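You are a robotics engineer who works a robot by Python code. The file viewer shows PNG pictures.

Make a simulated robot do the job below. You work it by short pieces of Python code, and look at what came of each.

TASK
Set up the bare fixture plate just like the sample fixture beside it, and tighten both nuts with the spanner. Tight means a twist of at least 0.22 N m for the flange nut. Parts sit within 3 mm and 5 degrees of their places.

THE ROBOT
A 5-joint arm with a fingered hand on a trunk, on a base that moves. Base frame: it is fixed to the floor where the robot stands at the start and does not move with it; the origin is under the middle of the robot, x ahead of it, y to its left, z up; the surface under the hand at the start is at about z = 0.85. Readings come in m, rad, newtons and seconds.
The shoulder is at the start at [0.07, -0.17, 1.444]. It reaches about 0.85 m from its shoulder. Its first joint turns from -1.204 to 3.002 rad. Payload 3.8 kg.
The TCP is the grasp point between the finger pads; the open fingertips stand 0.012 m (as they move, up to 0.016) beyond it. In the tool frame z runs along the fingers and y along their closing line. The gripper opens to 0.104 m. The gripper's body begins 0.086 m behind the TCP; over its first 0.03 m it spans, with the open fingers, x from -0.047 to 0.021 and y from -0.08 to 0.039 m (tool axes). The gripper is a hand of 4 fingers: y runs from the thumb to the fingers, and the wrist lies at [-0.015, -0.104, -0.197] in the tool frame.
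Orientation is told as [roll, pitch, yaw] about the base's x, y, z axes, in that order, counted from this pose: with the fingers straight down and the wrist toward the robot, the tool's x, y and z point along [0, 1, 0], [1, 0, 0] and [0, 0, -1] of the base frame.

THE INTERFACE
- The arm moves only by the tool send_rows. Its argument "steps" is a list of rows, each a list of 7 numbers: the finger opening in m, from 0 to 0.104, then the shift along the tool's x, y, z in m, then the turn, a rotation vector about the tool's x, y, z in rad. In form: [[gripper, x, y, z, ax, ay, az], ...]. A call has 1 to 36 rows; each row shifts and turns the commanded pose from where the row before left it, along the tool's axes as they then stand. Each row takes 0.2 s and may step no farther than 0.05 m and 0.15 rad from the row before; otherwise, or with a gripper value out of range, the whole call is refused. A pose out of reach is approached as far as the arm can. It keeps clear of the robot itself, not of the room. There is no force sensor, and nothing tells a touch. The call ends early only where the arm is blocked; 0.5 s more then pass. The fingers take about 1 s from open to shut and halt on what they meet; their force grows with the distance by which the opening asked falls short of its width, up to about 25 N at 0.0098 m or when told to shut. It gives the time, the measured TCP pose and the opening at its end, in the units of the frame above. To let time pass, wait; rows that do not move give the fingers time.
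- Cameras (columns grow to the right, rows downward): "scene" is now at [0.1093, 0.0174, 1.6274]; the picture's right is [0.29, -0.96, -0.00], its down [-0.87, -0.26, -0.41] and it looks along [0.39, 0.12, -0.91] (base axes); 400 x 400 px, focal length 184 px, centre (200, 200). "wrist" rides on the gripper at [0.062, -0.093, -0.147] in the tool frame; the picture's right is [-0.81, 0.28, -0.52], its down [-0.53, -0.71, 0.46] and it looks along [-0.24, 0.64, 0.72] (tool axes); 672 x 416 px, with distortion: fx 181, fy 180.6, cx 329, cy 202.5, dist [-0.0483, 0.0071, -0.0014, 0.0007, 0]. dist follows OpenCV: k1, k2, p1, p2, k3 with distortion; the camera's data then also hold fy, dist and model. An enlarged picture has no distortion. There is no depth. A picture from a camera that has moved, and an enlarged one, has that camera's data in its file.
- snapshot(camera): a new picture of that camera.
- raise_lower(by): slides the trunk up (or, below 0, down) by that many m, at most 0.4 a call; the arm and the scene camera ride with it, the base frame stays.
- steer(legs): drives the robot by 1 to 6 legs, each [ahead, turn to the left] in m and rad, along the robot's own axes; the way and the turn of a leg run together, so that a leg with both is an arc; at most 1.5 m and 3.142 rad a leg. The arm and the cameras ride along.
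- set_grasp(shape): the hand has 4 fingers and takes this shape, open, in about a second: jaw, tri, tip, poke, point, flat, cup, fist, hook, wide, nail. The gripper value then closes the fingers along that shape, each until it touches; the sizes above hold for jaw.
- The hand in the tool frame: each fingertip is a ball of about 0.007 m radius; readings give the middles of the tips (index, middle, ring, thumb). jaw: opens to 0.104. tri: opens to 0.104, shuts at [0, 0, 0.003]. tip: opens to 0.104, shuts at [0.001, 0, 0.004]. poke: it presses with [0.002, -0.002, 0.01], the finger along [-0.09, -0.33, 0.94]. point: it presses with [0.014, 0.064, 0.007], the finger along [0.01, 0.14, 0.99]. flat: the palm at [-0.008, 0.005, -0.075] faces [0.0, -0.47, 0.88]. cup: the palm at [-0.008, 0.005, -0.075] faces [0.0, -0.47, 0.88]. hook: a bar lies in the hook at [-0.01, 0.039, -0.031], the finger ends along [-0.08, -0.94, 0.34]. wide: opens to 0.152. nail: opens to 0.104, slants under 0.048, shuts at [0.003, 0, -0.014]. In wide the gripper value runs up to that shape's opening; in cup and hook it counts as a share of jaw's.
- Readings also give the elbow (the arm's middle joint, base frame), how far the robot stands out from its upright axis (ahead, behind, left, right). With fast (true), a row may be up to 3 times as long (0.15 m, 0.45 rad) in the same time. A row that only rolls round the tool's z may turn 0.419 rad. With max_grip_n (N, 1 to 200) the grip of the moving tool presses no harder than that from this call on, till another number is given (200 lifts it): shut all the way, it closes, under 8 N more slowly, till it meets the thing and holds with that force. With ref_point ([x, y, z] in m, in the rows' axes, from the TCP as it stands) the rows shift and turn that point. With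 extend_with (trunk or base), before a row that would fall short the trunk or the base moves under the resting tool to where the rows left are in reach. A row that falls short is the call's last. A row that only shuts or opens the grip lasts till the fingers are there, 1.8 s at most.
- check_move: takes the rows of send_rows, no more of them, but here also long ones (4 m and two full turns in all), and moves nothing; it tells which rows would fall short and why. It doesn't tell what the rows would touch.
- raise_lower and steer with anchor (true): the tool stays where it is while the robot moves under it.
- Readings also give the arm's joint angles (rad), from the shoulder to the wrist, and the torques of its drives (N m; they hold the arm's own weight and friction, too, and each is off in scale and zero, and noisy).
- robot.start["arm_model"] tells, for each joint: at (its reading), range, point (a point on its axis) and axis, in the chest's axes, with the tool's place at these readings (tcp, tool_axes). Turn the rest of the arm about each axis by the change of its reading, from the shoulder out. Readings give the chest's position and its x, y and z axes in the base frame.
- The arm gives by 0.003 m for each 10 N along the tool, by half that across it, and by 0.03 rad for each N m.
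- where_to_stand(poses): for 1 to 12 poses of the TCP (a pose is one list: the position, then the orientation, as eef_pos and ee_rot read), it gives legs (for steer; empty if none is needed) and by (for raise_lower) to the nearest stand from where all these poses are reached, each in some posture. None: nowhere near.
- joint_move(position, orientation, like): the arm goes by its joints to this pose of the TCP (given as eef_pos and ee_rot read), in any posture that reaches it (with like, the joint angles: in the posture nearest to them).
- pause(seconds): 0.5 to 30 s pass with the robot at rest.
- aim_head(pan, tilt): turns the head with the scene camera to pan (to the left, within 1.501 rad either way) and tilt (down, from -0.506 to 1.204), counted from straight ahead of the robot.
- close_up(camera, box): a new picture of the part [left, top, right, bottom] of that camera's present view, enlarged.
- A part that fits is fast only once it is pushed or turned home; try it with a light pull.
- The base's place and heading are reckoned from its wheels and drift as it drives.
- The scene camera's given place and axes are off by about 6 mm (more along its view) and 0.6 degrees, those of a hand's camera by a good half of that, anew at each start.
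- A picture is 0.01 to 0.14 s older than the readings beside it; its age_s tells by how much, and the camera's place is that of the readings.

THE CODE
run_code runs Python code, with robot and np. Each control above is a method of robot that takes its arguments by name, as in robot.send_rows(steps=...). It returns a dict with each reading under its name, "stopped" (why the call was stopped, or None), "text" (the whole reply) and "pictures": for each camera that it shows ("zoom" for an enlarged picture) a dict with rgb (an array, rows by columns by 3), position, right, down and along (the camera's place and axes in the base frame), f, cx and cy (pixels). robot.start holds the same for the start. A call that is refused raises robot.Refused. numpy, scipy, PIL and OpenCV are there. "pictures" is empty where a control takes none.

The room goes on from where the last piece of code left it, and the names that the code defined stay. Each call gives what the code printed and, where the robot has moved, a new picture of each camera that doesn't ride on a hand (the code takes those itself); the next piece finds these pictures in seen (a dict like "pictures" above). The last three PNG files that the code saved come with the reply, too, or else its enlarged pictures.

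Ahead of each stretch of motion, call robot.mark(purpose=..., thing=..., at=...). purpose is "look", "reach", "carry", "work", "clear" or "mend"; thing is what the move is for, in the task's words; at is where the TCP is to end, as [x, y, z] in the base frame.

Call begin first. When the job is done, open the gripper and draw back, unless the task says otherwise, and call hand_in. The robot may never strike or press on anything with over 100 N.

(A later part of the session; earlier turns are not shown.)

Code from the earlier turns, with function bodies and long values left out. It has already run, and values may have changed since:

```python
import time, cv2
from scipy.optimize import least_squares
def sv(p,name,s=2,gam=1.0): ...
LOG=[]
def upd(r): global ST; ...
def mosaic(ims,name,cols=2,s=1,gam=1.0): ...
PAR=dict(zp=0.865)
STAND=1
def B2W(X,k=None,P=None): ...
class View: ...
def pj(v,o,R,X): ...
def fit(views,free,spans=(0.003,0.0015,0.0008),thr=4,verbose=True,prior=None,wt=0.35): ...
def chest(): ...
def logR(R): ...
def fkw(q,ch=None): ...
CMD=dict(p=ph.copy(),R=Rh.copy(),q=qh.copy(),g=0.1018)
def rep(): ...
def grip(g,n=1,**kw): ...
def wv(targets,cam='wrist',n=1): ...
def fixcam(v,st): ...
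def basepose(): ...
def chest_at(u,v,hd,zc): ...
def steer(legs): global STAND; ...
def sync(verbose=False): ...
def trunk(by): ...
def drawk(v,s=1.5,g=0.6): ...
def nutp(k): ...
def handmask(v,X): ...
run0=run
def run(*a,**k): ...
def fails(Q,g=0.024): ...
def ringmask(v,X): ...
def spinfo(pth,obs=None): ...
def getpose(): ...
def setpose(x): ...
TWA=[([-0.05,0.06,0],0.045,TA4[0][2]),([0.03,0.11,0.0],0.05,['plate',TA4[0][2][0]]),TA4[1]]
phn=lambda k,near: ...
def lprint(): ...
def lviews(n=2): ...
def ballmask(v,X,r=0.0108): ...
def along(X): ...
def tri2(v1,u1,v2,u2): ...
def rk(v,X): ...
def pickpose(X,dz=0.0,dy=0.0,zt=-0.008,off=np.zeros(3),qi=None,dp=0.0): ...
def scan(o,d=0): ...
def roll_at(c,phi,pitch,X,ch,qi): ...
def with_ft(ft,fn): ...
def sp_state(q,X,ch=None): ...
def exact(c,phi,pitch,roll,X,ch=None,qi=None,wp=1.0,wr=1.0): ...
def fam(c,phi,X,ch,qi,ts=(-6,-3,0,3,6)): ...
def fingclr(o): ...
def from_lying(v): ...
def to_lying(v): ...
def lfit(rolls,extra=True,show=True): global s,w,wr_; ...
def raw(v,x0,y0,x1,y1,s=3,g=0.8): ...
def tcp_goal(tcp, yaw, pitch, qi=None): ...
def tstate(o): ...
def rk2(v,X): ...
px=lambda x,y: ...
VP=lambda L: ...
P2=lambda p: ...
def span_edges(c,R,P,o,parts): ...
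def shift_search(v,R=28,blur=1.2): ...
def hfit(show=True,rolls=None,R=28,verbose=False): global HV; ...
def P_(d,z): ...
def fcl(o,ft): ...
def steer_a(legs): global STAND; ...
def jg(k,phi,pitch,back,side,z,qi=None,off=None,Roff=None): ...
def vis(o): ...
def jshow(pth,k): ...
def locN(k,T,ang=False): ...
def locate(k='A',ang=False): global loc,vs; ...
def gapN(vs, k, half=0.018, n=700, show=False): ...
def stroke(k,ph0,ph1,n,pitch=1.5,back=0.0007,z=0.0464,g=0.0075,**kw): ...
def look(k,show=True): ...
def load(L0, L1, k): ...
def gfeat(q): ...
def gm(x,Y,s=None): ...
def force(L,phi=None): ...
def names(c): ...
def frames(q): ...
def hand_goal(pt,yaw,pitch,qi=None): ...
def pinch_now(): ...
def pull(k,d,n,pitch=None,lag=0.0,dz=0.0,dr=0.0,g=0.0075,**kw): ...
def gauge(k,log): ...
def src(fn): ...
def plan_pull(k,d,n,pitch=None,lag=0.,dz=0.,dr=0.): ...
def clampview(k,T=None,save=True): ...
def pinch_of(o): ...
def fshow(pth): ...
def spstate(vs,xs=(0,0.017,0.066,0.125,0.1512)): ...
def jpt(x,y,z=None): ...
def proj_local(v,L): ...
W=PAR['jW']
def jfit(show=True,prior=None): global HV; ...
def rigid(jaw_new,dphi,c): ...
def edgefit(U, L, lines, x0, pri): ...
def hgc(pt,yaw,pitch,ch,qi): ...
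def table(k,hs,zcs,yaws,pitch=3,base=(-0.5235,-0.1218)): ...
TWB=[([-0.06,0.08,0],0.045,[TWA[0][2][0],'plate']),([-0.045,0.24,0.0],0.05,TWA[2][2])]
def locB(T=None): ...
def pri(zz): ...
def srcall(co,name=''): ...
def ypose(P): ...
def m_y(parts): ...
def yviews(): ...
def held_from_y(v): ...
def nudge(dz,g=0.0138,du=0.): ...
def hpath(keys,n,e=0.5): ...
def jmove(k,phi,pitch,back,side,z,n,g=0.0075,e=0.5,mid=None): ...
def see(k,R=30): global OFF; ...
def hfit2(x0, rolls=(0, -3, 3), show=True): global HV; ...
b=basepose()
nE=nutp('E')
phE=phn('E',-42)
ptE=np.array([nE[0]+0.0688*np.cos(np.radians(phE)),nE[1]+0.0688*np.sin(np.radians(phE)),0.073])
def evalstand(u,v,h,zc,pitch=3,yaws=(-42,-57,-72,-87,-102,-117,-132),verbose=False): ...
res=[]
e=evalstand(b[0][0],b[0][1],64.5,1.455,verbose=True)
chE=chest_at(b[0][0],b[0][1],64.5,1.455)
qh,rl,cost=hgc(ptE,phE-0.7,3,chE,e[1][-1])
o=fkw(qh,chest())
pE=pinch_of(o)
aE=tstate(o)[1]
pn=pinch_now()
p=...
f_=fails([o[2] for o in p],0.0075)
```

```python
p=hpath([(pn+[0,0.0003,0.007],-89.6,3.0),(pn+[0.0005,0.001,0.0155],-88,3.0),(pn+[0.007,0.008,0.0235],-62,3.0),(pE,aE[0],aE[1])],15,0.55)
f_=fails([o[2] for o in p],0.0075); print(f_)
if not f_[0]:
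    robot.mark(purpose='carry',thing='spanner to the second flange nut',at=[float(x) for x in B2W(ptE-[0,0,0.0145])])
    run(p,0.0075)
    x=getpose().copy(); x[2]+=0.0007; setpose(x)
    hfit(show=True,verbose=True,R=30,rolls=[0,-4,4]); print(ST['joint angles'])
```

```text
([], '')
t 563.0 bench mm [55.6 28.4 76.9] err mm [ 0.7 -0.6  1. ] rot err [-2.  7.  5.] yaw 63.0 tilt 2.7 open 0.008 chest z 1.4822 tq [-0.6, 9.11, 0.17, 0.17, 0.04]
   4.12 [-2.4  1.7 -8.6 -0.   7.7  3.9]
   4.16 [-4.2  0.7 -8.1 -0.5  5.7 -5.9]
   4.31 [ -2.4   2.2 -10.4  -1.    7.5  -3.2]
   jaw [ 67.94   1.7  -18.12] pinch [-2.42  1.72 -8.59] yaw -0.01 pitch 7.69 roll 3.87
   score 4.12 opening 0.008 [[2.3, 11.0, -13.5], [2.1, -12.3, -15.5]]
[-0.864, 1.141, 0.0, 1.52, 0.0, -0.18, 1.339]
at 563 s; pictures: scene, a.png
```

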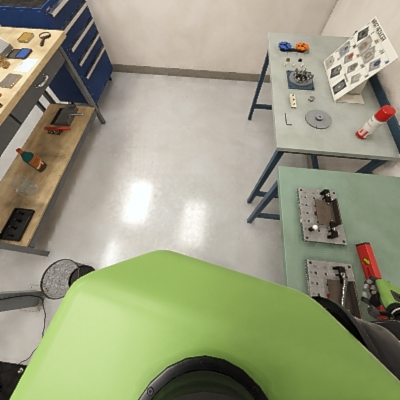

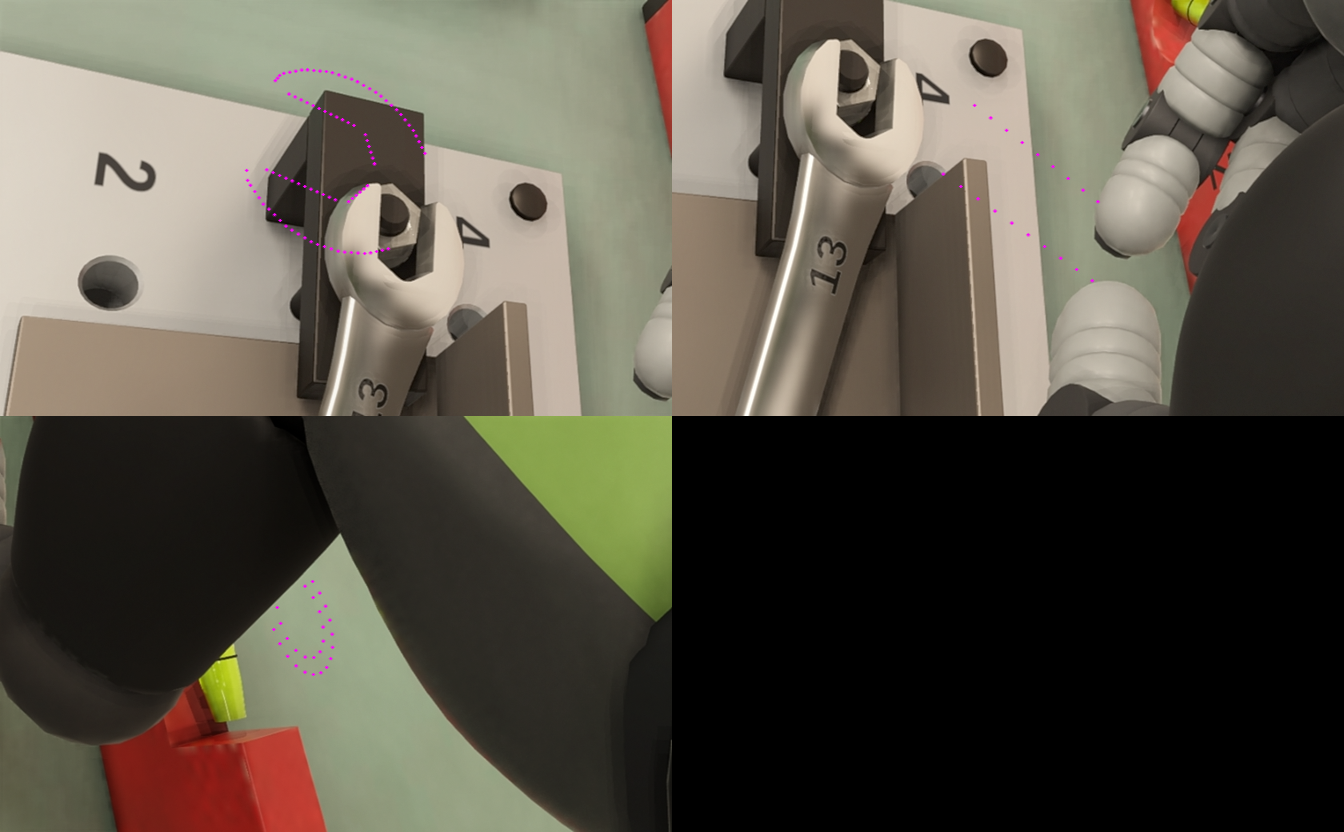

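```python
r=robot.snapshot(camera='wrist'); sv(r['pictures']['wrist'],'w.png',2,0.8)
z=robot.close_up(camera='wrist',box=[220,150,420,400]); sv(z['pictures']['zoom'],'z.png',2,0.7)
v_=wv([(np.array([0.0,0.0,0.03]),0.1,['plate'])],'scene')[0]; sv(v_.p,'s.png',2,0.7)
```

```text
at 563 s; pictures: w.png, z.png, s.png
```

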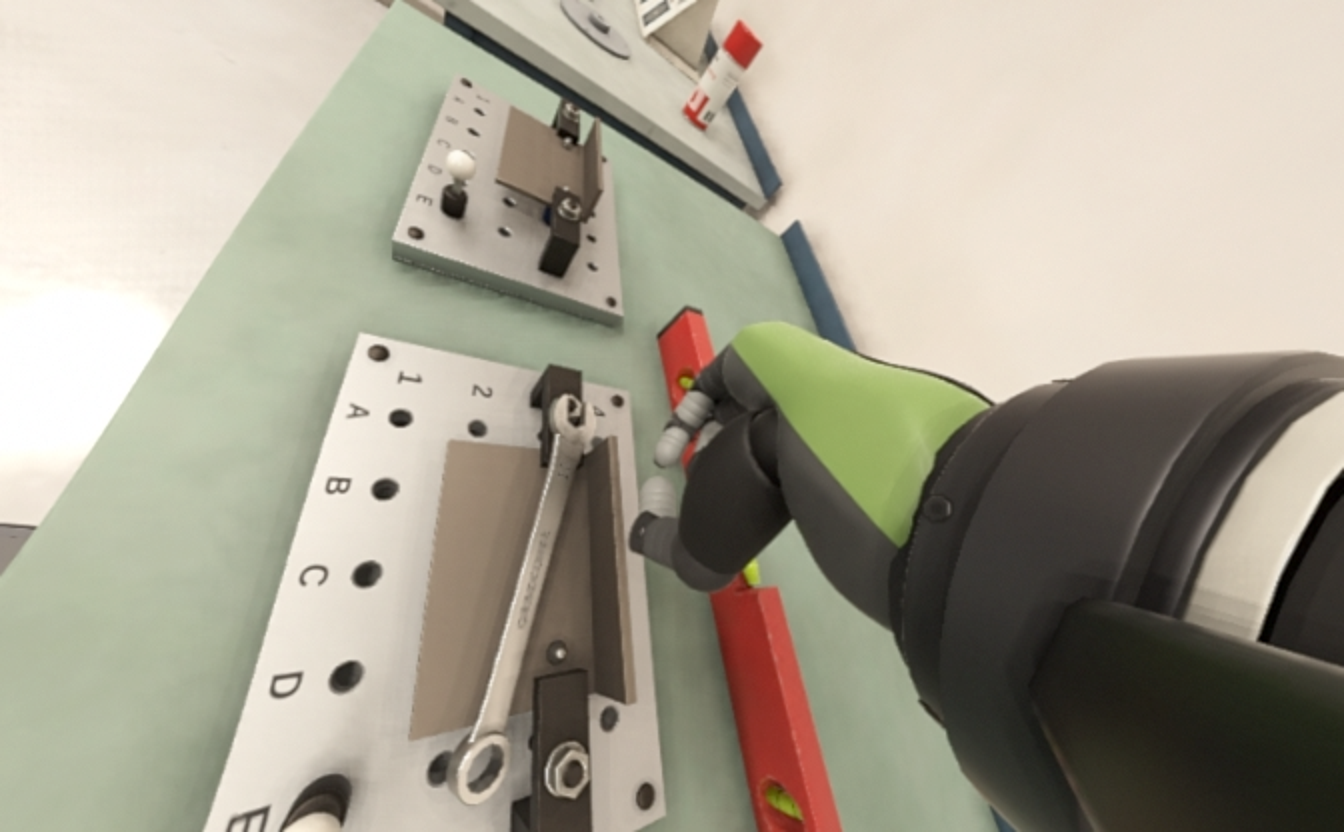

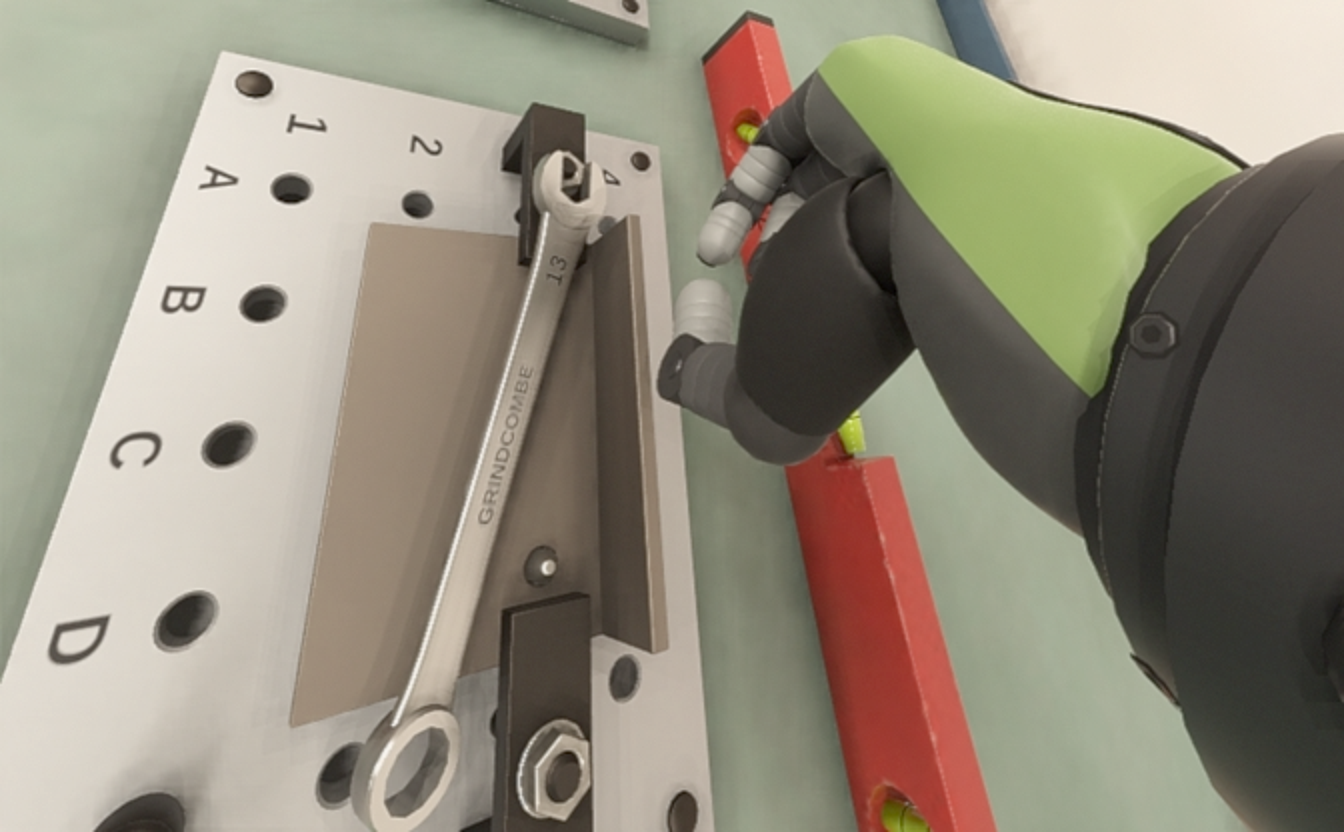

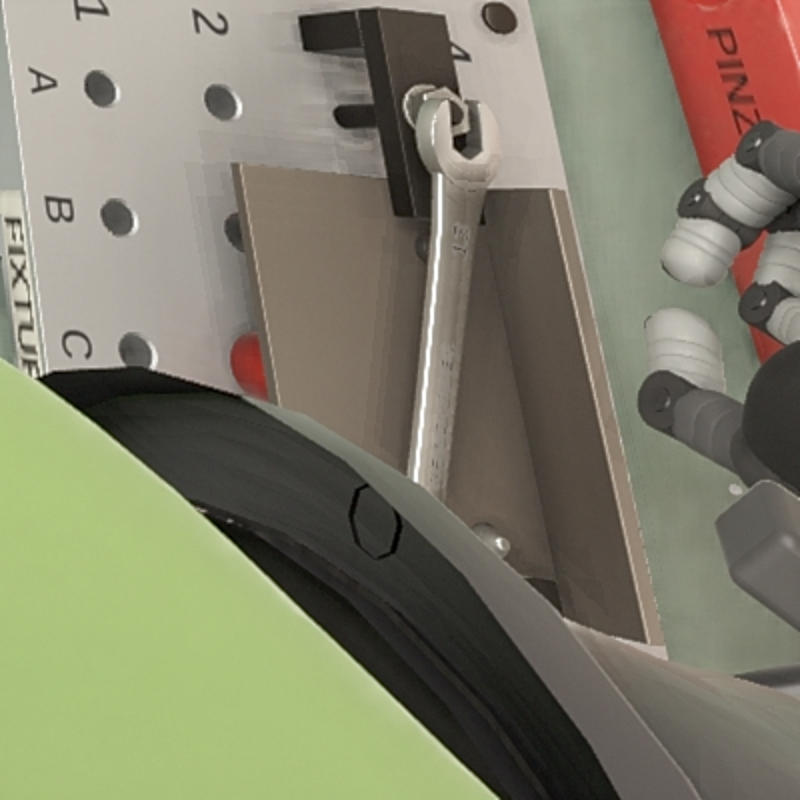

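```python
TWC=[([-0.05,0.05,0],0.05,[TWA[0][2][0],'plate','pwork']),([-0.05,-0.04,0],0.045,[TWA[0][2][0],'plate','pwork']),([0.05,0.09,0],0.04,[TWA[0][2][0],'plate'])]
def yviews(T=None,mask=True):
    T=TWB if T is None else T
    c,R=ypose(PAR)
    vs=wv(T+[(c+R@[0.006,0,0],0.019,[m_y('j')]),(c+R@[0.065,0,0],0.04,[m_y('h')]),(c+R@[0.15,0,0.004],0.016,[m_y('r')])],n=2)
    pz=vs[0].pose; loc={'n%s_%d'%(pz,j):0.003 for j in range(6)}
    fit(vs[:len(T)],loc,(0.003,0.002,0.001,0.0005,0.0003),prior={j:0 for j in loc},thr=2.5)
    vs[-3].keep=None; vs[-2].keep=handmask; vs[-1].keep=ringmask if mask else None; vs[-1].isring=mask
    return vs
def yprint():
    c,R=ypose(PAR); print('lying phi %.1f pitch %.1f roll %.1f'%tuple(np.degrees([PAR['ya'],PAR['yp'],PAR['yr']])),[((c+R[:,0]*x)*1e3).round(1).tolist() for x in (0,0.067,0.1512)])
zv=fixcam(View(z['pictures']['zoom'],'wrist',STAND,'wzz',[]),ST)
PAR.update(yu=0.024,yv=0.072,yz=0.049,ya=np.radians(-103),yp=np.radians(-7),yr=np.radians(-15))
vs=yviews(TWC,False)
for j in range(6): PAR['nwzz_%d'%j]=PAR['n%s_%d'%(vs[0].pose,j)]
def yproj(v,L):
    c,R=ypose(PAR); o,Rc=v.camb(PAR); return pj(v,o,Rc,c+np.array(L)@R.T)
L=[jpt(-0.0092,W),jpt(-0.0092,-W),jpt(0.0039,W),jpt(0.0039,-W),jpt(0.0076,0),[0.151,0,0.00425]]
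print(yproj(zv,L)*2)
mosaic([drawk(v,1.0,0.8) for v in vs],'a.png',3)
```

```text
views [(116, 0.47), (54, 0.37), (37, 0.52)]

[[598.3245 166.6482]
 [567.1985 158.359 ]
 [596.8373 201.1744]
 [564.9957 194.3966]
 [580.7652 208.0859]
 [411.3557 775.9374]]
at 563 s; pictures: none, as the robot has not moved
```

```python
U=np.array([[591,161],[562,153],[590,200],[562,193],[576,208],[415,766]],float)/2
ks=['yu','yv','yz','ya','yp','yr']
def f_(x):
    PAR.update(dict(zip(ks,x))); return np.r_[(yproj(zv,L)-U).ravel(),(x[2]-0.049)/0.002,(x[4]+0.12)/0.02,(x[5]+0.25)/0.2]
s=least_squares(f_,[PAR[k] for k in ks],x_scale=[1e-3]*3+[0.02]*3); f_(s.x); yprint()
vs=yviews(TWC,False)
fit([vs[-3],vs[-1]],dict(yu=0.003,yv=0.003,yz=0.003,ya=0.05,yp=0.05,yr=0.2),(0.001,0.0006,0.0004,0.0003,0.0002),thr=2.0); yprint()
mosaic([drawk(v,1.0,0.8) for v in vs[-3:]],'a.png',2)
```

```text
lying phi -101.5 pitch -7.7 roll -21.0 [[22.0, 73.2, 48.4], [7.2, 8.4, 39.6], [-11.4, -72.9, 28.5]]
views [(116, 0.46), (54, 0.36), (37, 0.57)]

views [(92, 0.51), (40, 0.43)]
yu=21.94(0.09)  yv=73.57(0.10)  yz=48.20(0.21)  ya=-1774.86(1.47)  yp=-111.39(3.08)  yr=-350.76(3.66)
lying phi -101.7 pitch -6.4 roll -20.1 [[21.9, 73.6, 48.2], [7.2, 8.6, 40.9], [-11.4, -73.0, 31.7]]
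at 563 s; pictures: a.png
```

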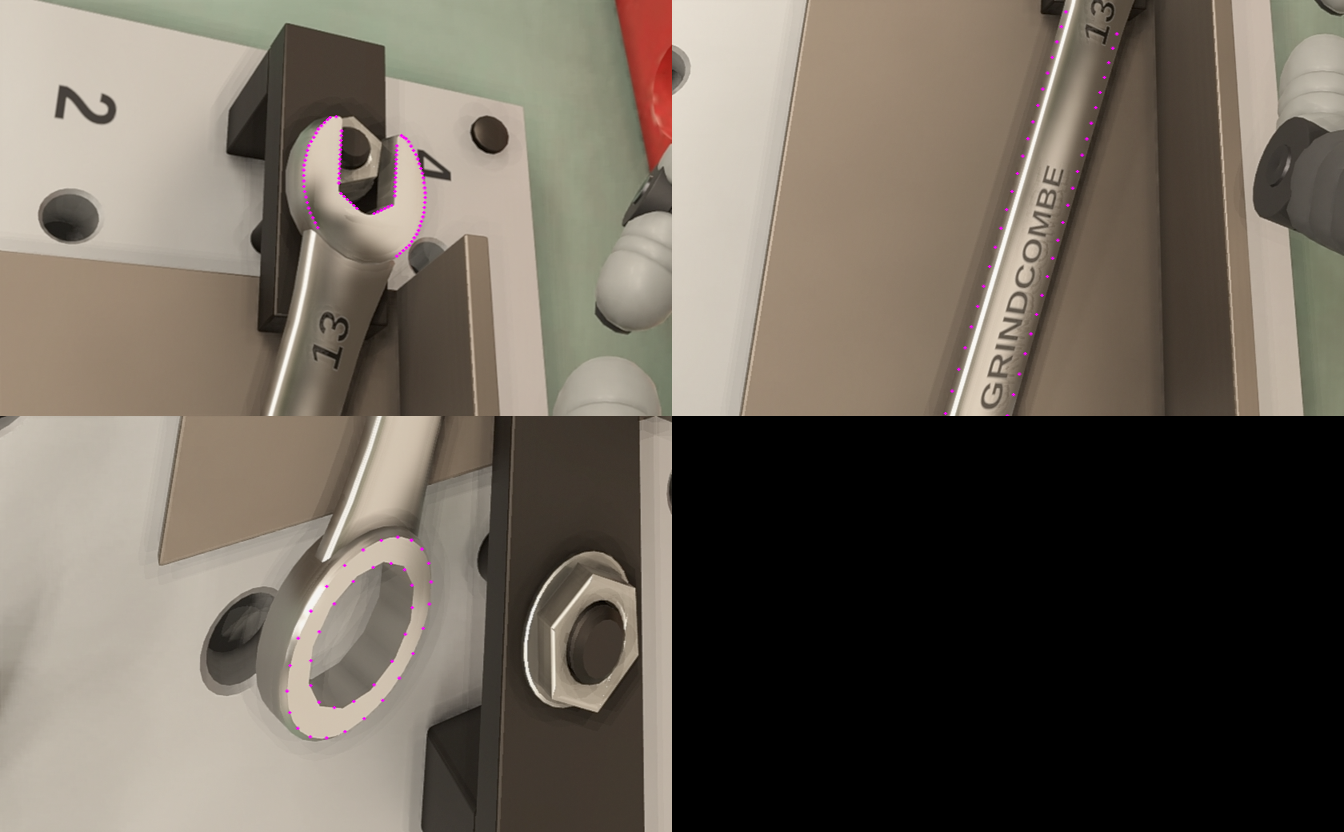

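```python
import os,glob
print(os.getcwd()); fs=sorted(glob.glob('*.png'),key=os.path.getmtime); print(len(fs),fs[:60],fs[-20:])
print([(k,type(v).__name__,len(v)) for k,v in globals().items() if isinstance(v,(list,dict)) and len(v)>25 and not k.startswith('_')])
sh={}
for k,v in list(globals().items()):
    vv=v if isinstance(v,(list,tuple)) else [v]
    for w in vv[:6]:
        if isinstance(w,View) and w.cam=='wrist' and hasattr(w,'st'): sh.setdefault((w.st.get('shape'),round(w.st['opening'],3)),[]).append(k)
print({k:sorted(set(v)) for k,v in sh.items()})
```

```text
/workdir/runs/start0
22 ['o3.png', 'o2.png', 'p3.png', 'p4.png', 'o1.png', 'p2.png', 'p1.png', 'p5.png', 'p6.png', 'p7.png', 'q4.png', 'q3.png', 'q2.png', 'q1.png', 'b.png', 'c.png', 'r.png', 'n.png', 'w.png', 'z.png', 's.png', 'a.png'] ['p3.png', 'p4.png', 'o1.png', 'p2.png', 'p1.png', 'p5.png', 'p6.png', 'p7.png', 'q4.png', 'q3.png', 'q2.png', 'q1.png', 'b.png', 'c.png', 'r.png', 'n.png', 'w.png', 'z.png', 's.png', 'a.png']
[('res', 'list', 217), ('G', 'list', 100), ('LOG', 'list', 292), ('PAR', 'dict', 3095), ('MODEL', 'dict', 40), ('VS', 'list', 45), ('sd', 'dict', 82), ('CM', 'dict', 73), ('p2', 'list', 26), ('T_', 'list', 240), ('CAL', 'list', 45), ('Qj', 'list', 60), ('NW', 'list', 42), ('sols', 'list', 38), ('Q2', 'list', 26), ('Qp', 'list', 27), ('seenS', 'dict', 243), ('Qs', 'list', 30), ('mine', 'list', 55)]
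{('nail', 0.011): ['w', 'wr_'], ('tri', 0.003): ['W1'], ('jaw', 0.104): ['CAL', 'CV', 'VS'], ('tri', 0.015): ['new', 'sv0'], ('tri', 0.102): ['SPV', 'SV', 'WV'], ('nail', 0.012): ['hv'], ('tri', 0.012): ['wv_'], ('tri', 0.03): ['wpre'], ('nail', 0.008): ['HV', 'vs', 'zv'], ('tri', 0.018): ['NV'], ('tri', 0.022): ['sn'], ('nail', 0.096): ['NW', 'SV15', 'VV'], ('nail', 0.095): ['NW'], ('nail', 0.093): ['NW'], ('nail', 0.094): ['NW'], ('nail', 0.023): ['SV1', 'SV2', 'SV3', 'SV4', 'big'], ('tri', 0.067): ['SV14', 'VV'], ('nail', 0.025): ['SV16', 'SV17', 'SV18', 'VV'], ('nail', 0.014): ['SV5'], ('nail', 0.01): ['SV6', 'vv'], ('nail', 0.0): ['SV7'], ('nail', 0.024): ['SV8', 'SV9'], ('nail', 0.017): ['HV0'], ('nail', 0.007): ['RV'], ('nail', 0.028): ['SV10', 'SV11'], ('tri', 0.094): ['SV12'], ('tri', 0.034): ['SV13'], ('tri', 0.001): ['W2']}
at 563 s; pictures: none, as the robot has not moved
```

```python
def lst(x): return x if isinstance(x,(list,tuple)) else [x]
ims=[]
for nm in ['W1','new','sv0','wv_','NV','sn','W2','wpre']:
    for w in lst(globals()[nm]):
        if isinstance(w,View) and w.cam=='wrist' and w.st.get('shape')=='tri':
            print(nm,w.st['opening'],round(w.p['f']),w.st['fingertips'] if nm!='x' else '')
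            a_=np.asarray(w.p['rgb']); 
            if w.p['f']<600 and len(ims)<6: ims.append(cv2.resize(a_,(672,416)))
            break
print(len(ims), type(LOG[0]), LOG[0] if not isinstance(LOG[0],dict) else list(LOG[0].keys()))
import collections
print(collections.Counter([ (l.get('shape')) for l in LOG if isinstance(l,dict)]))
if ims: mosaic(ims,'a.png',2)
```

```text
W1 0.0025 1060 [[0.0073, 0.0026, 0.0031], [-0.0078, 0.0046, 0.0016], [-0.0253, -0.0056, -0.0646], [0.0004, -0.0035, -0.0002]]
new 0.0151 1064 [[0.0092, 0.0108, 0.0028], [-0.0089, 0.0111, 0.004], [-0.0252, -0.004, -0.066], [0.0002, -0.0173, 0.0024]]
sv0 0.0151 1071 [[0.0092, 0.0108, 0.0028], [-0.0089, 0.0111, 0.004], [-0.0252, -0.004, -0.066], [0.0002, -0.0173, 0.0024]]
wv_ 0.0121 623 [[0.0109, 0.0128, 0.0041], [-0.0099, 0.0126, 0.0033], [-0.025, -0.0047, -0.066], [0.0002, -0.0162, 0.0027]]
NV 0.0175 483 [[0.0089, 0.0153, 0.0037], [-0.009, 0.0151, 0.0028], [-0.0252, -0.0054, -0.0647], [-0.0001, -0.0163, 0.0036]]
sn 0.0224 954 [[0.0098, 0.0186, 0.0035], [-0.0085, 0.0187, 0.0039], [-0.0259, -0.0066, -0.0551], [-0.0005, -0.0203, 0.0032]]
W2 0.001 1062 [[0.0073, 0.0026, 0.0031], [-0.0095, 0.004, 0.0014], [-0.0252, -0.0042, -0.0653], [-0.0003, -0.0043, 0.0008]]
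wpre 0.0296 994 [[0.0091, 0.0226, 0.003], [-0.0091, 0.0224, 0.0041], [-0.0242, -0.0077, -0.0552], [-0.0003, -0.023, 0.0023]]
1 <class 'dict'> ['stopped', 'time', 'eef_pos', 'ee_rot', 'opening', 'shape', 'fingertips', 'joint angles', 'joint torques', 'elbow', 'trunk travel left (down, up)', 'robot x, y, heading', 'stands out', 'chest position', 'chest axes', 'head pan, tilt']
Counter({'nail': 194, 'tri': 97, 'jaw': 1})
at 563 s; pictures: a.png
```

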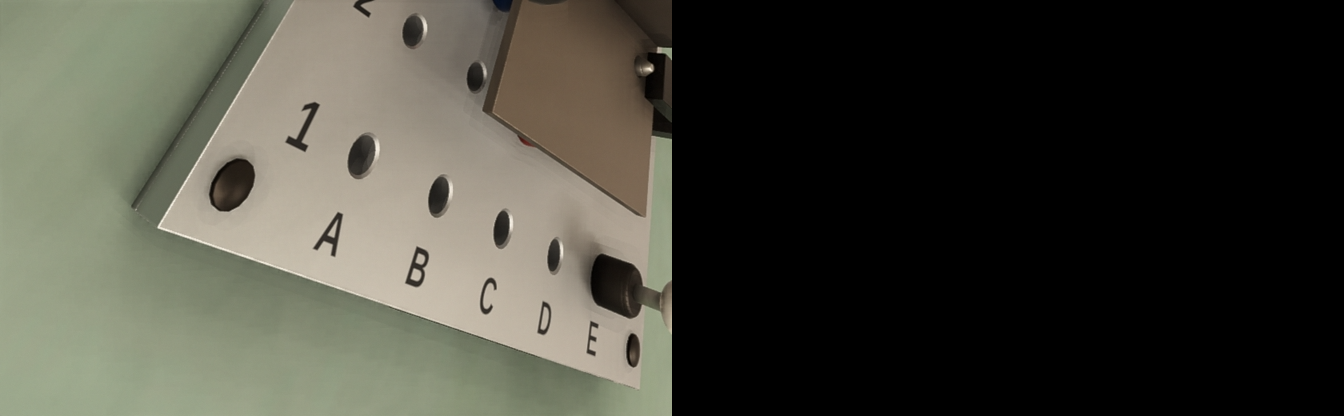

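```python
ims=[];seenid=set()
for nm in ['new','sv0','wv_','NV','sn','wpre','SV13','W1']:
    for w in lst(globals()[nm]):
        if isinstance(w,View) and w.cam=='wrist' and w.st.get('shape')=='tri' and id(w.p) not in seenid:
            seenid.add(id(w.p))
            # does the view contain the TCP?
            p_,R_=w.toolb(PAR); o,Rc=w.camb(PAR); u=pj(w,o,Rc,np.array([p_]))[0]
            a_=np.asarray(w.p['rgb'])
            if 0<u[0]<a_.shape[1] and 0<u[1]<a_.shape[0]:
                print(nm,w.st['opening'],round(w.p['f']),u.round(0)); ims.append(cv2.resize((255*(a_/255.)**0.7).astype(np.uint8),(672,416)))
print(len(ims)); mosaic(ims[:6],'a.png',2)
```

```text
new 0.0151 1064 [352. 192.]
new 0.0151 448 [507. 202.]
wv_ 0.0121 623 [552. 169.]
wv_ 0.0121 1064 [370. 187.]
wpre 0.0296 994 [440. 314.]
SV13 0.0341 1034 [318. 182.]
SV13 0.0341 1027 [15.  1.]
W1 0.0025 1060 [659. 396.]
W1 0.0025 1068 [335. 228.]
9
at 563 s; pictures: a.png
```

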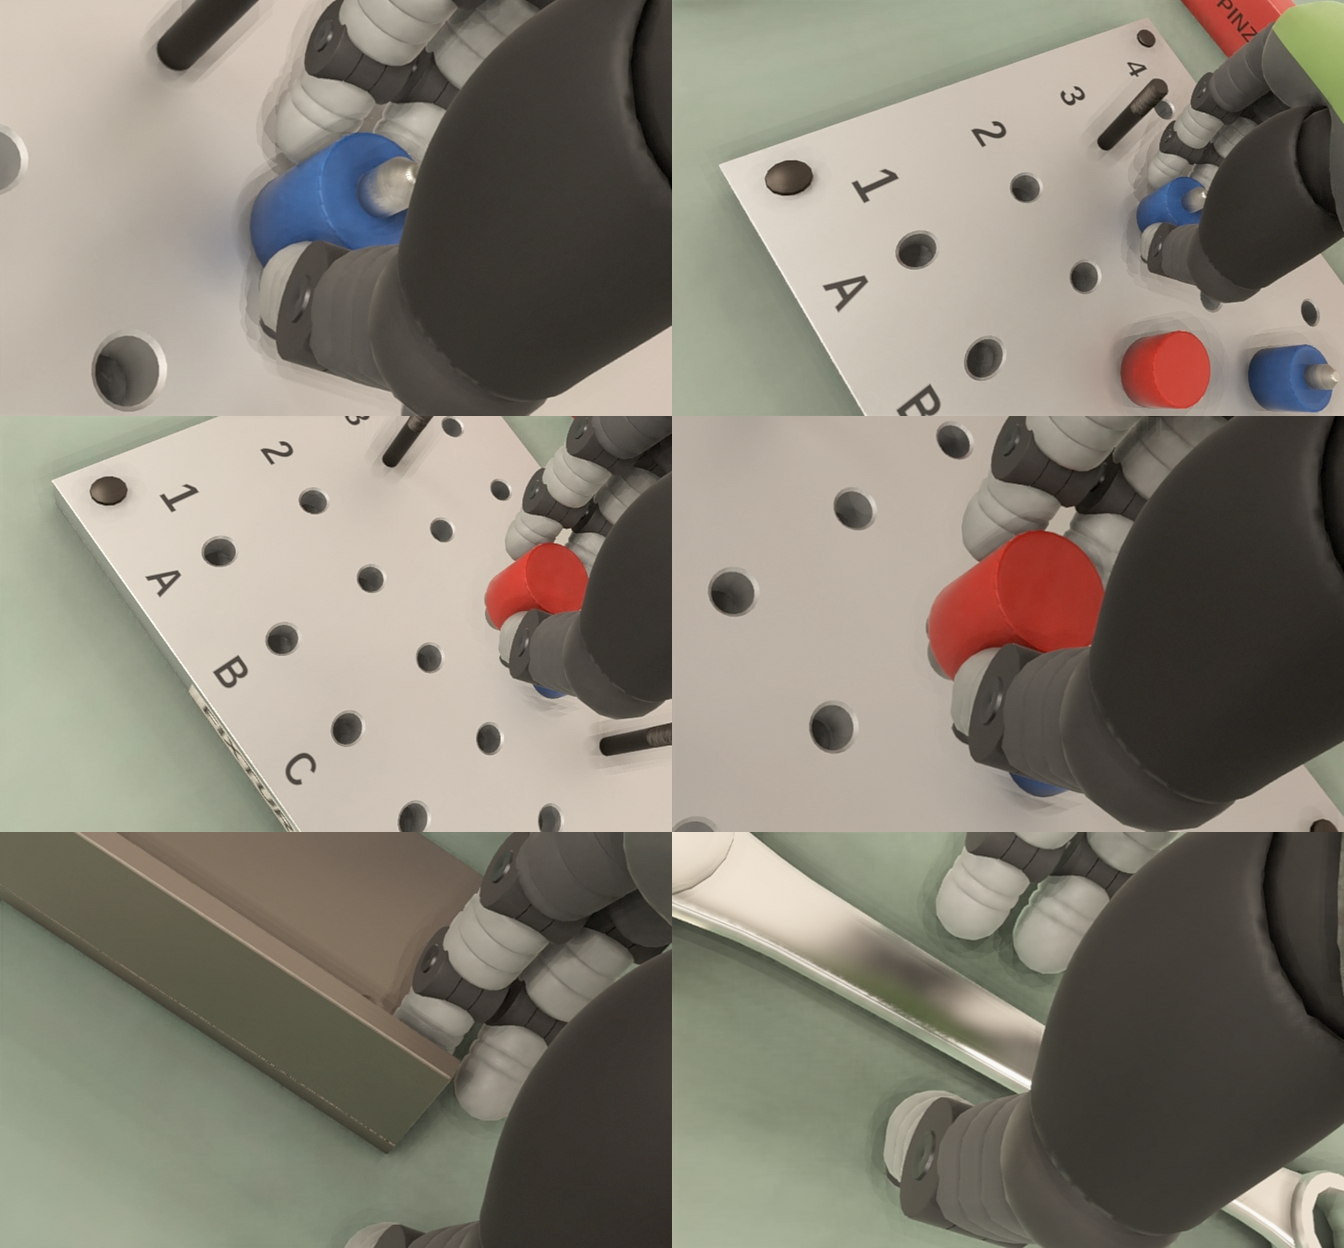

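```python
src(sync); src(upd); src(run0) if 'run0' in globals() else None
robot.mark(purpose='mend',thing='spanner: draw it off the first nut by its ring',at=[float(x) for x in B2W(np.array([-0.0114,-0.073,0.042]))])
r=upd(robot.set_grasp(shape='poke')); sync(); rep(); print(ST['fingertips'],ST['opening'],CMD['g'])
sv(robot.snapshot(camera='wrist')['pictures']['wrist'],'w.png',2,0.8)
v_=wv([(np.array([0.06,0.02,0.09]),0.08,['plate'])],'scene')[0]; sv(v_.p,'s.png',2,0.7)
```

```text
sync : cmdpose call0 unpack_se =>P_, R_; =>e; project P_, R_ qnow call0 call3 =>q; fkw q call1 unpack_se =>pk, Rk; verbose to_bool pop_jump_:to L1 print 'cmd vs model' logR Rk, R_ T (@) call1 1000.0 (*) round|self 1 call1 'q diff' q qnow call0 (-) round|self 3 call1 'fit' round e 1000.0 (*) 2 call2 call6 pop_top CMD update|self P_, R_ q ('p', 'R', 'q') call3 pop_top return_co:None
upd : r items|self call0 get_iter k v swap build_map swap get_iter for_iter:to L3 unpack_se =>k, v; k ('pictures', 'text') contains_ pop_jump_:to L2 jump_back:to L1 k, v map_add jump_back:to L1 end_for pop_top swap =>v; =>k; =>ST; LOG append|self ST call1 pop_top r return_va swap pop_top swap =>v; =>k; reraise
run : len path call1 =>n, g; pop_jump_:to L1 CMD 'g' binary_su jump_forw:to L2 g =>g; np ndim|self g call1 to_bool pop_jump_:to L3 list g call1 jump_forw:to L6 range n call1 get_iter k swap build_lis swap get_iter for_iter:to L5 =>k; CMD 'g' binary_su g CMD 'g' binary_su (-) min 1 k 1 (+) max 1 n 0.7 (*) call2 (/) call2 (*) (+) list_appe jump_back:to L4 end_for pop_top swap =>k; =>gs; mkrows path get_iter o swap build_lis swap get_iter for_iter:to L8 =>o, o; None 2 binary_sl list_appe jump_back:to L7 end_for pop_top swap =>o; gs call2 =>rows; check to_bool pop_jump_:to L9 dry to_bool pop_jump_:to L10 robot check_move|self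 rows None 36 binary_sl ('steps',) call1 =>c; 'every row is in reach' c 'text' binary_su contains_ pop_jump_:to L10 print c 'text' binary_su call1 pop_top RuntimeError 'short' call1 raise_var dry to_bool pop_jump_:to L11 print 'in reach' call1 pop_top return_co:None False =>bad; range 0 n 36 call3 get_iter for_iter:to L15 =>k; upd robot send_rows () 'steps' rows, k k 36 (+) binary_sl build_map kw dict_merg call1 call1 =>r, r; 'text' binary_su =>TXT; min k 36 (+) n call2 1 (-) =>j; meas call0 unpack_se =>p_; =>R_; bool r 'stopped' binary_su call1 copy to_bool pop_jump_:to L13 pop_top np linalg norm|self p_, path j binary_su 0 binary_su (-) call1 0.008 compare_o:> copy to_bool pop_jump_:to L13 pop_top np linalg norm|self logR R_ T path, j binary_su 1 binary_su (@) call1 call1 0.05 compare_o:> copy to_bool pop_jump_:to L13 pop_top 'short' TXT contains_ =>bad; bad to_bool pop_jump_:to L14 jump_back:to L12 pop_top jump_forw:to L16 end_for pop_top CMD update|self path -1 binary_su 0 binary_su copy|self call0 path -1 binary_su 1 binary_su copy|self call0 path -1 binary_su 2 binary_su copy|self call0 gs -1 binary_su ('p', 'R', 'q', 'g') call4 pop_top bad to_bool pop_jump_:to L18 print 'ENDED EARLY' TXT None 900 binary_sl call2 pop_top sync True call1 pop_top rep call0 pop_top soft to_bool pop_jump_:to L17 RuntimeError 'ended early' call1 raise_var r return_va rep call0 pop_top r return_va swap pop_top swap =>k; reraise swap pop_top swap =>o; reraise
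t 564.6 bench mm [55.4 28.6 76.9] err mm [ 0.6 -0.3  0.8] rot err [-1.  6.  2.] yaw 62.8 tilt 2.7 open 0.0 chest z 1.4822 tq [-0.97, 9.26, 0.22, 0.07, 0.07]
[[0.0025, 0.0007, 0.0031], [-0.0089, -0.0031, -0.0418], [-0.0247, -0.0065, -0.0522], [0.0131, 0.0017, -0.0366]] 0.0 0.0075
at 565 s; pictures: scene, w.png, s.png
```

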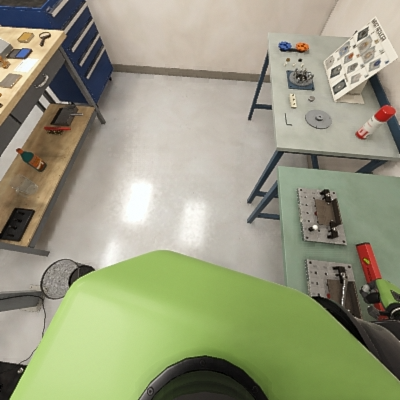

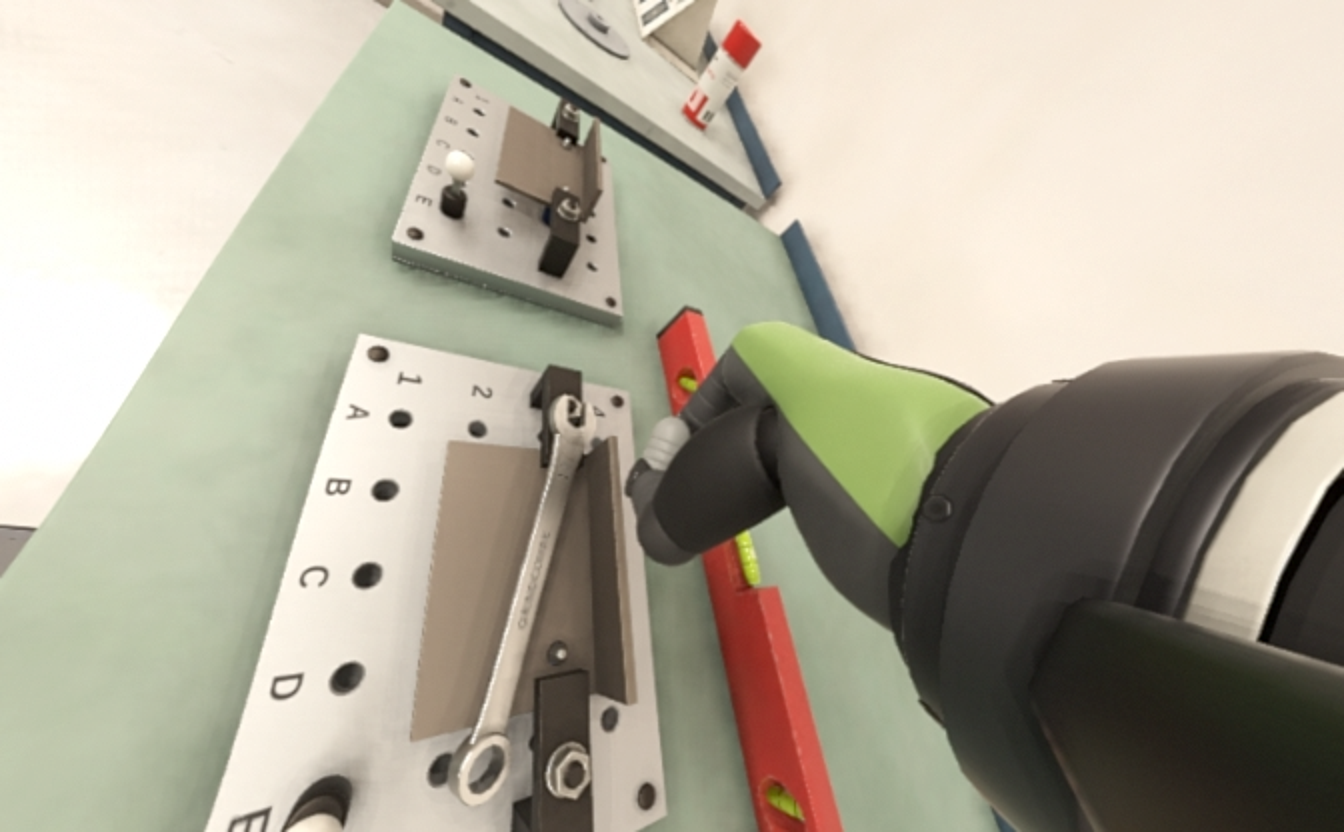

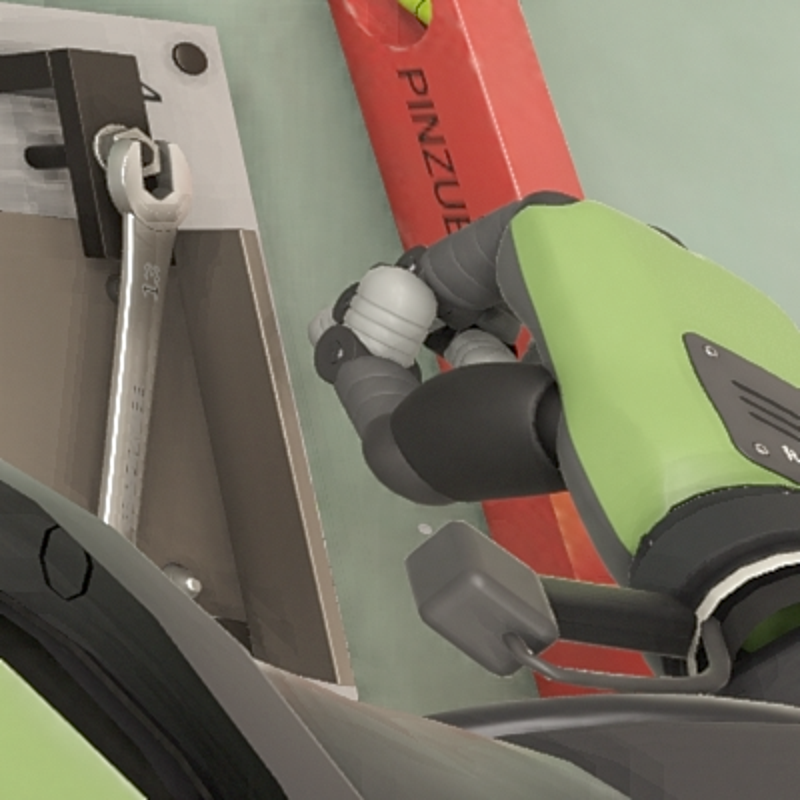

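```python
import time
for f in [hpath,hand_goal,pinch_now,pinch_of,tstate,fshow,spinfo,run,grip,trunk,steer,ypose,yviews,yprint,yproj,held_from_y,wv,drawk,mosaic,sv]:
    try:
        src(f)
    except Exception as e:
        print('ERR',f,e)
```

```text
line 4> make_func set_funct:closure =>st; least_squares pitch pt st yaw build_tup <code object <lambda> at 0x7fa47d1f6a60, file "code404", line 6> make_func set_funct:closure q 1e-10 1e-10 ('xtol', 'ftol') call4 x =>q; build_lis fkw q ch call2 list_exte q list_appe return_va
pinch_now : W2B CMD 'p' binary_su CMD 'R' binary_su PINCH (@) (+) call1 return_va
pinch_of : W2B o 0 binary_su o 1 binary_su PINCH (@) (+) call1 return_va
tstate : rz PAR 'sa%d' STAND (%) binary_su unary_neg call1 o 1 binary_su (@) =>R; W2B o 0 binary_su call1 np degrees|self np arctan2|self R (1, 0) binary_su unary_neg R (0, 0) binary_su unary_neg call2 np arcsin|self R (2, 0) binary_su unary_neg call1 np arcsin|self R (2, 1) binary_su call1 build_lis call1 build_tup return_va
fshow : pth get_iter for_iter:to L2 =>o; None =>S; print pinch_of o call1 round|self 4 call1 1000 (*) tstate o call1 1 binary_su round|self 1 call1 o 2 binary_su round|self 3 call1 np round|self fingclr o call1 4 call2 call4 pop_top jump_back:to L1 end_for pop_top return_co:None
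spinfo : pth get_iter extended_ for_iter:to L2 =>o; spz o call1 unpack_se =>c, R; print 'tcp' W2B o 0 binary_su call1 1000.0 (*) round|self 0 call1 'jaw' c 1000.0 (*) round|self 1 call1 'phi %.1f pitch %.1f roll %.1f' np degrees|self np arctan2|self R (1, 0) binary_su R (0, 0) binary_su call2 call1 np degrees|self R (2, 0) binary_su call1 np degrees|self R (2, 1) binary_su call1 build_tup (%) 'clr %.0f %.0f' clr W2B o 0 binary_su sp_pts call0 o 1 binary_su T (@) (+) call1 obs call2 min|self call0 1000.0 (*) clr W2B o 0 binary_su NAILP o 1 binary_su T (@) (+) call1 obs call2 min|self call0 1000.0 (*) build_tup (%) o 2 binary_su round|self 2 call1 call7 pop_top extended_ jump_back:to L1 end_for pop_top return_co:None
run : run0 a build_map k dict_merg call1 =>r; r pop_jump_:to L1 CMD 'g' binary_su =>g; sync call0 pop_top r return_va
grip : upd robot send_rows () 'steps' g 0 0 0 0 0 0 build_lis build_lis n (*) build_map kw dict_merg call1 call1 =>r, g; CMD 'g' =>; rep call0 pop_top print 'tips' np array|self ST 'fingertips' binary_su call1 1000.0 (*) round|self 1 call1 tolist|self call0 call2 pop_top r return_va
trunk : upd robot raise_lower|self float by call1 ('by',) call1 call1 =>r; r 'stopped' binary_su to_bool pop_jump_:to L1 print 'STOPPED' r 'text' binary_su call2 pop_top sync call0 pop_top rep call0 pop_top r return_va
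steer : chest call0 unpack_se =>c0, R0_; upd robot steer|self legs ('legs',) call1 call1 =>r; r 'stopped' binary_su to_bool pop_jump_:to L1 print 'STOPPED' r 'text' binary_su call2 pop_top STAND 1 (+) =>k; set_stand k PAR 'sx' STAND format_si build_str binary_su PAR 'sy' STAND format_si build_str binary_su PAR 'sa' STAND format_si build_str binary_su call4 pop_top k =>STAND; sync True call1 pop_top print 'base' basepose call0 call2 pop_top rep call0 pop_top r return_va
ypose : np array|self P 'yu' binary_su P 'yv' binary_su P 'yz' binary_su build_lis call1 rz P 'ya' binary_su call1 rv np array|self P 'yr' binary_su P 'yp' binary_su unary_neg 0.0 build_lis call1 call1 (@) build_tup return_va
yviews : T pop_jump_:to L1 TWB jump_forw:to L2 T =>T; ypose PAR call1 unpack_se =>c, R; wv T, c R build_lis (0.006, 0, 0) list_exte (@) (+) 0.019 m_y 'j' call1 build_lis build_tup c, R build_lis (0.065, 0, 0) list_exte (@) (+) 0.04 m_y 'h' call1 build_lis build_tup c, R build_lis (0.15, 0, 0.004) list_exte (@) (+) 0.016 m_y 'r' call1 build_lis build_tup build_lis (+) 2 ('n',) call2 =>vs; vs 0 binary_su pose =>pz; range 6 call1 get_iter j swap build_map swap get_iter for_iter:to L4 =>j; 'n%s_%d' pz, j build_tup (%) 0.003 map_add jump_back:to L3 end_for pop_top =>loc; =>j; fit vs None len T call1 binary_sl loc (0.003, 0.002, 0.001, 0.0005, 0.0003) loc get_iter j swap build_map swap get_iter for_iter:to L6 =>j, j; 0 map_add jump_back:to L5 end_for pop_top swap =>j; 2.5 ('prior', 'thr') call5 pop_top None vs -3 binary_su =>keep; handmask vs -2 binary_su =>keep; mask to_bool pop_jump_:to L7 ringmask jump_forw:to L8 None vs -1 binary_su =>keep; mask, vs -1 binary_su =>isring; vs return_va swap pop_top swap =>j; reraise swap pop_top swap =>j; reraise
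yprint : ypose PAR call1 unpack_se =>c, R; print 'lying phi %.1f pitch %.1f roll %.1f' tuple np degrees|self PAR 'ya' binary_su PAR 'yp' binary_su PAR 'yr' binary_su build_lis call1 call1 (%) (0, 0.067, 0.1512) get_iter x swap build_lis swap get_iter for_iter:to L2 =>x, c; R None None build_sli 0 build_tup binary_su x (*) (+) 1000.0 (*) round|self 1 call1 tolist|self call0 list_appe jump_back:to L1 end_for pop_top swap =>x; call2 pop_top return_co:None swap pop_top swap =>x; reraise
yproj : ypose PAR call1 unpack_se =>c, R; v camb|self PAR call1 unpack_se =>o, Rc; pj v, o Rc, c np array|self L call1 R T (@) (+) call4 return_va
held_from_y : ypose PAR call1 unpack_se =>c, R; v toolb|self PAR call1 unpack_se =>p_, R_; R_ T c, p_ (-) (@) =>j; logR R_ T R (@) FL T (@) call1 =>h; PAR update|self j 0 binary_su j 1 binary_su j 2 binary_su h 0 binary_su h 1 binary_su h 2 binary_su ('hx', 'hy', 'hz', 'ha', 'hb', 'hc') call6 pop_top return_co:None
wv : NP 0 copy copy binary_su 1 (+=) swap swap =>; full cam call1 =>fp, cam; 0 binary_su str NP 0 binary_su call1 (+) =>pose; fixcam View fp, cam STAND pose call4 ST call2 =>d, d; camw|self PAR call1 unpack_se =>o, R; dict fp call1 =>fq, fq; update|self o, R None None build_sli 0 build_tup binary_su R None None build_sli 1 build_tup binary_su R None None build_sli 2 build_tup binary_su ('position', 'right', 'down', 'along') call4 pop_top targets get_iter c r_ ob swap build_lis swap get_iter for_iter:to L2 unpack_se =>c, r_; =>ob; fixcam View tile cam, fq B2W c call1 r_, n call5 cam STAND pose, ob call5 ST call2 list_appe jump_back:to L1 end_for pop_top swap =>ob; =>r_; =>c; return_va swap pop_top swap =>ob; =>r_; =>c; reraise
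drawk : 255 np clip|self np asarray|self v p 'rgb' binary_su np float32 call2 0 255 call3 255 (/) g (**) (*) =>a; np ascontiguousarray|self np clip|self cv2 resize|self a None s, s cv2 INTER_CUBIC ('fx', 'fy', 'interpolation') call5 0 255 call3 astype|self np uint8 call1 call1 =>im; v camb|self PAR call1 unpack_se =>o, R; edges v PAR o call3 unpack_se =>X; pop_top =>_; getattr v 'keep' None call3 to_bool pop_jump_:to L1 v keep|self v, X call2 jump_forw:to L2 np ones|self len X call1 bool call2 =>ok; zip pj v, o R, X call4 ok call2 get_iter for_iter:to L6 unpack_se =>u, k; np abs|self u call1 max|self call0 3000 compare_o:bool(<) pop_jump_:to L4 jump_back:to L3 k to_bool pop_jump_:to L5 jump_back:to L3 cv2 circle|self im int u 0 binary_su s (*) 0.5 (-) 16 (*) call1 int u 1 binary_su s (*) 0.5 (-) 16 (*) call1 build_tup 16 (255, 0, 255) -1 cv2 LINE_AA 4 call7 pop_top jump_back:to L3 end_for pop_top im return_va
mosaic : ims get_iter i swap build_lis swap get_iter for_iter:to L4 =>i; isinstance i dict call2 to_bool pop_jump_:to L2 i 'rgb' binary_su jump_forw:to L3 i list_appe jump_back:to L1 end_for pop_top =>ims; =>i; max <code object <genexpr> at 0x7fa47cc4c030, file "code17", line 12> make_func ims get_iter call0 call1 =>H; max <code object <genexpr> at 0x7fa47cc4c140, file "code17", line 12> make_func ims get_iter call0 call1 =>Wd; len ims call1 cols (+) 1 (-) cols (//) =>rows; np zeros|self rows, H (*) cols, Wd (*) 3 build_tup np float32 call2 =>M; enumerate ims call1 get_iter for_iter:to L6 unpack_se =>k, i; i, M k, cols (//) H (*) k, cols (//) H (*) i shape 0 binary_su (+) build_sli k, cols (%) Wd (*) k, cols (%) Wd (*) i shape 1 binary_su (+) build_sli build_tup =>; jump_back:to L5 end_for pop_top sv M, name s, gam call4 pop_top return_co:None swap pop_top swap =>i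; reraise
sv : isinstance p dict call2 to_bool pop_jump_:to L1 p 'rgb' binary_su jump_forw:to L2 p =>a; 255 np clip|self a 0 255 call3 255.0 (/) gam (**) (*) astype|self np uint8 call1 =>a; Image fromarray|self a call1 =>im, im; resize|self int im width s (*) call1 int im height s (*) call1 build_tup Image BICUBIC call2 save|self name call1 pop_top return_co:None
at 565 s; pictures: none, as the robot has not moved
```

```python
rep()
yprint()
print(CMD['g'], basepose())
w=robot.snapshot(camera='wrist')['pictures']['wrist']
s=robot.snapshot(camera='scene')['pictures']['scene']
sv(w,'w.png',2,0.8)
s_=wv([([0.0,0.0,0.03],0.14,['sholes'])],'scene')
sv(s_[0].p,'s.png',1,0.8)
import inspect
```

```text
t 564.6 bench mm [55.4 28.6 76.9] err mm [ 0.6 -0.3  0.8] rot err [-1.  6.  2.] yaw 62.8 tilt 2.7 open 0.0 chest z 1.4822 tq [-0.97, 9.26, 0.22, 0.07, 0.07]
lying phi -101.7 pitch -6.4 roll -20.1 [[21.9, 73.6, 48.2], [7.2, 8.6, 40.9], [-11.4, -73.0, 31.7]]
0.0075 (array([-0.5248, -0.1218,  0.6147]), np.float64(79.72179721178756))
at 565 s; pictures: w.png, s.png
```

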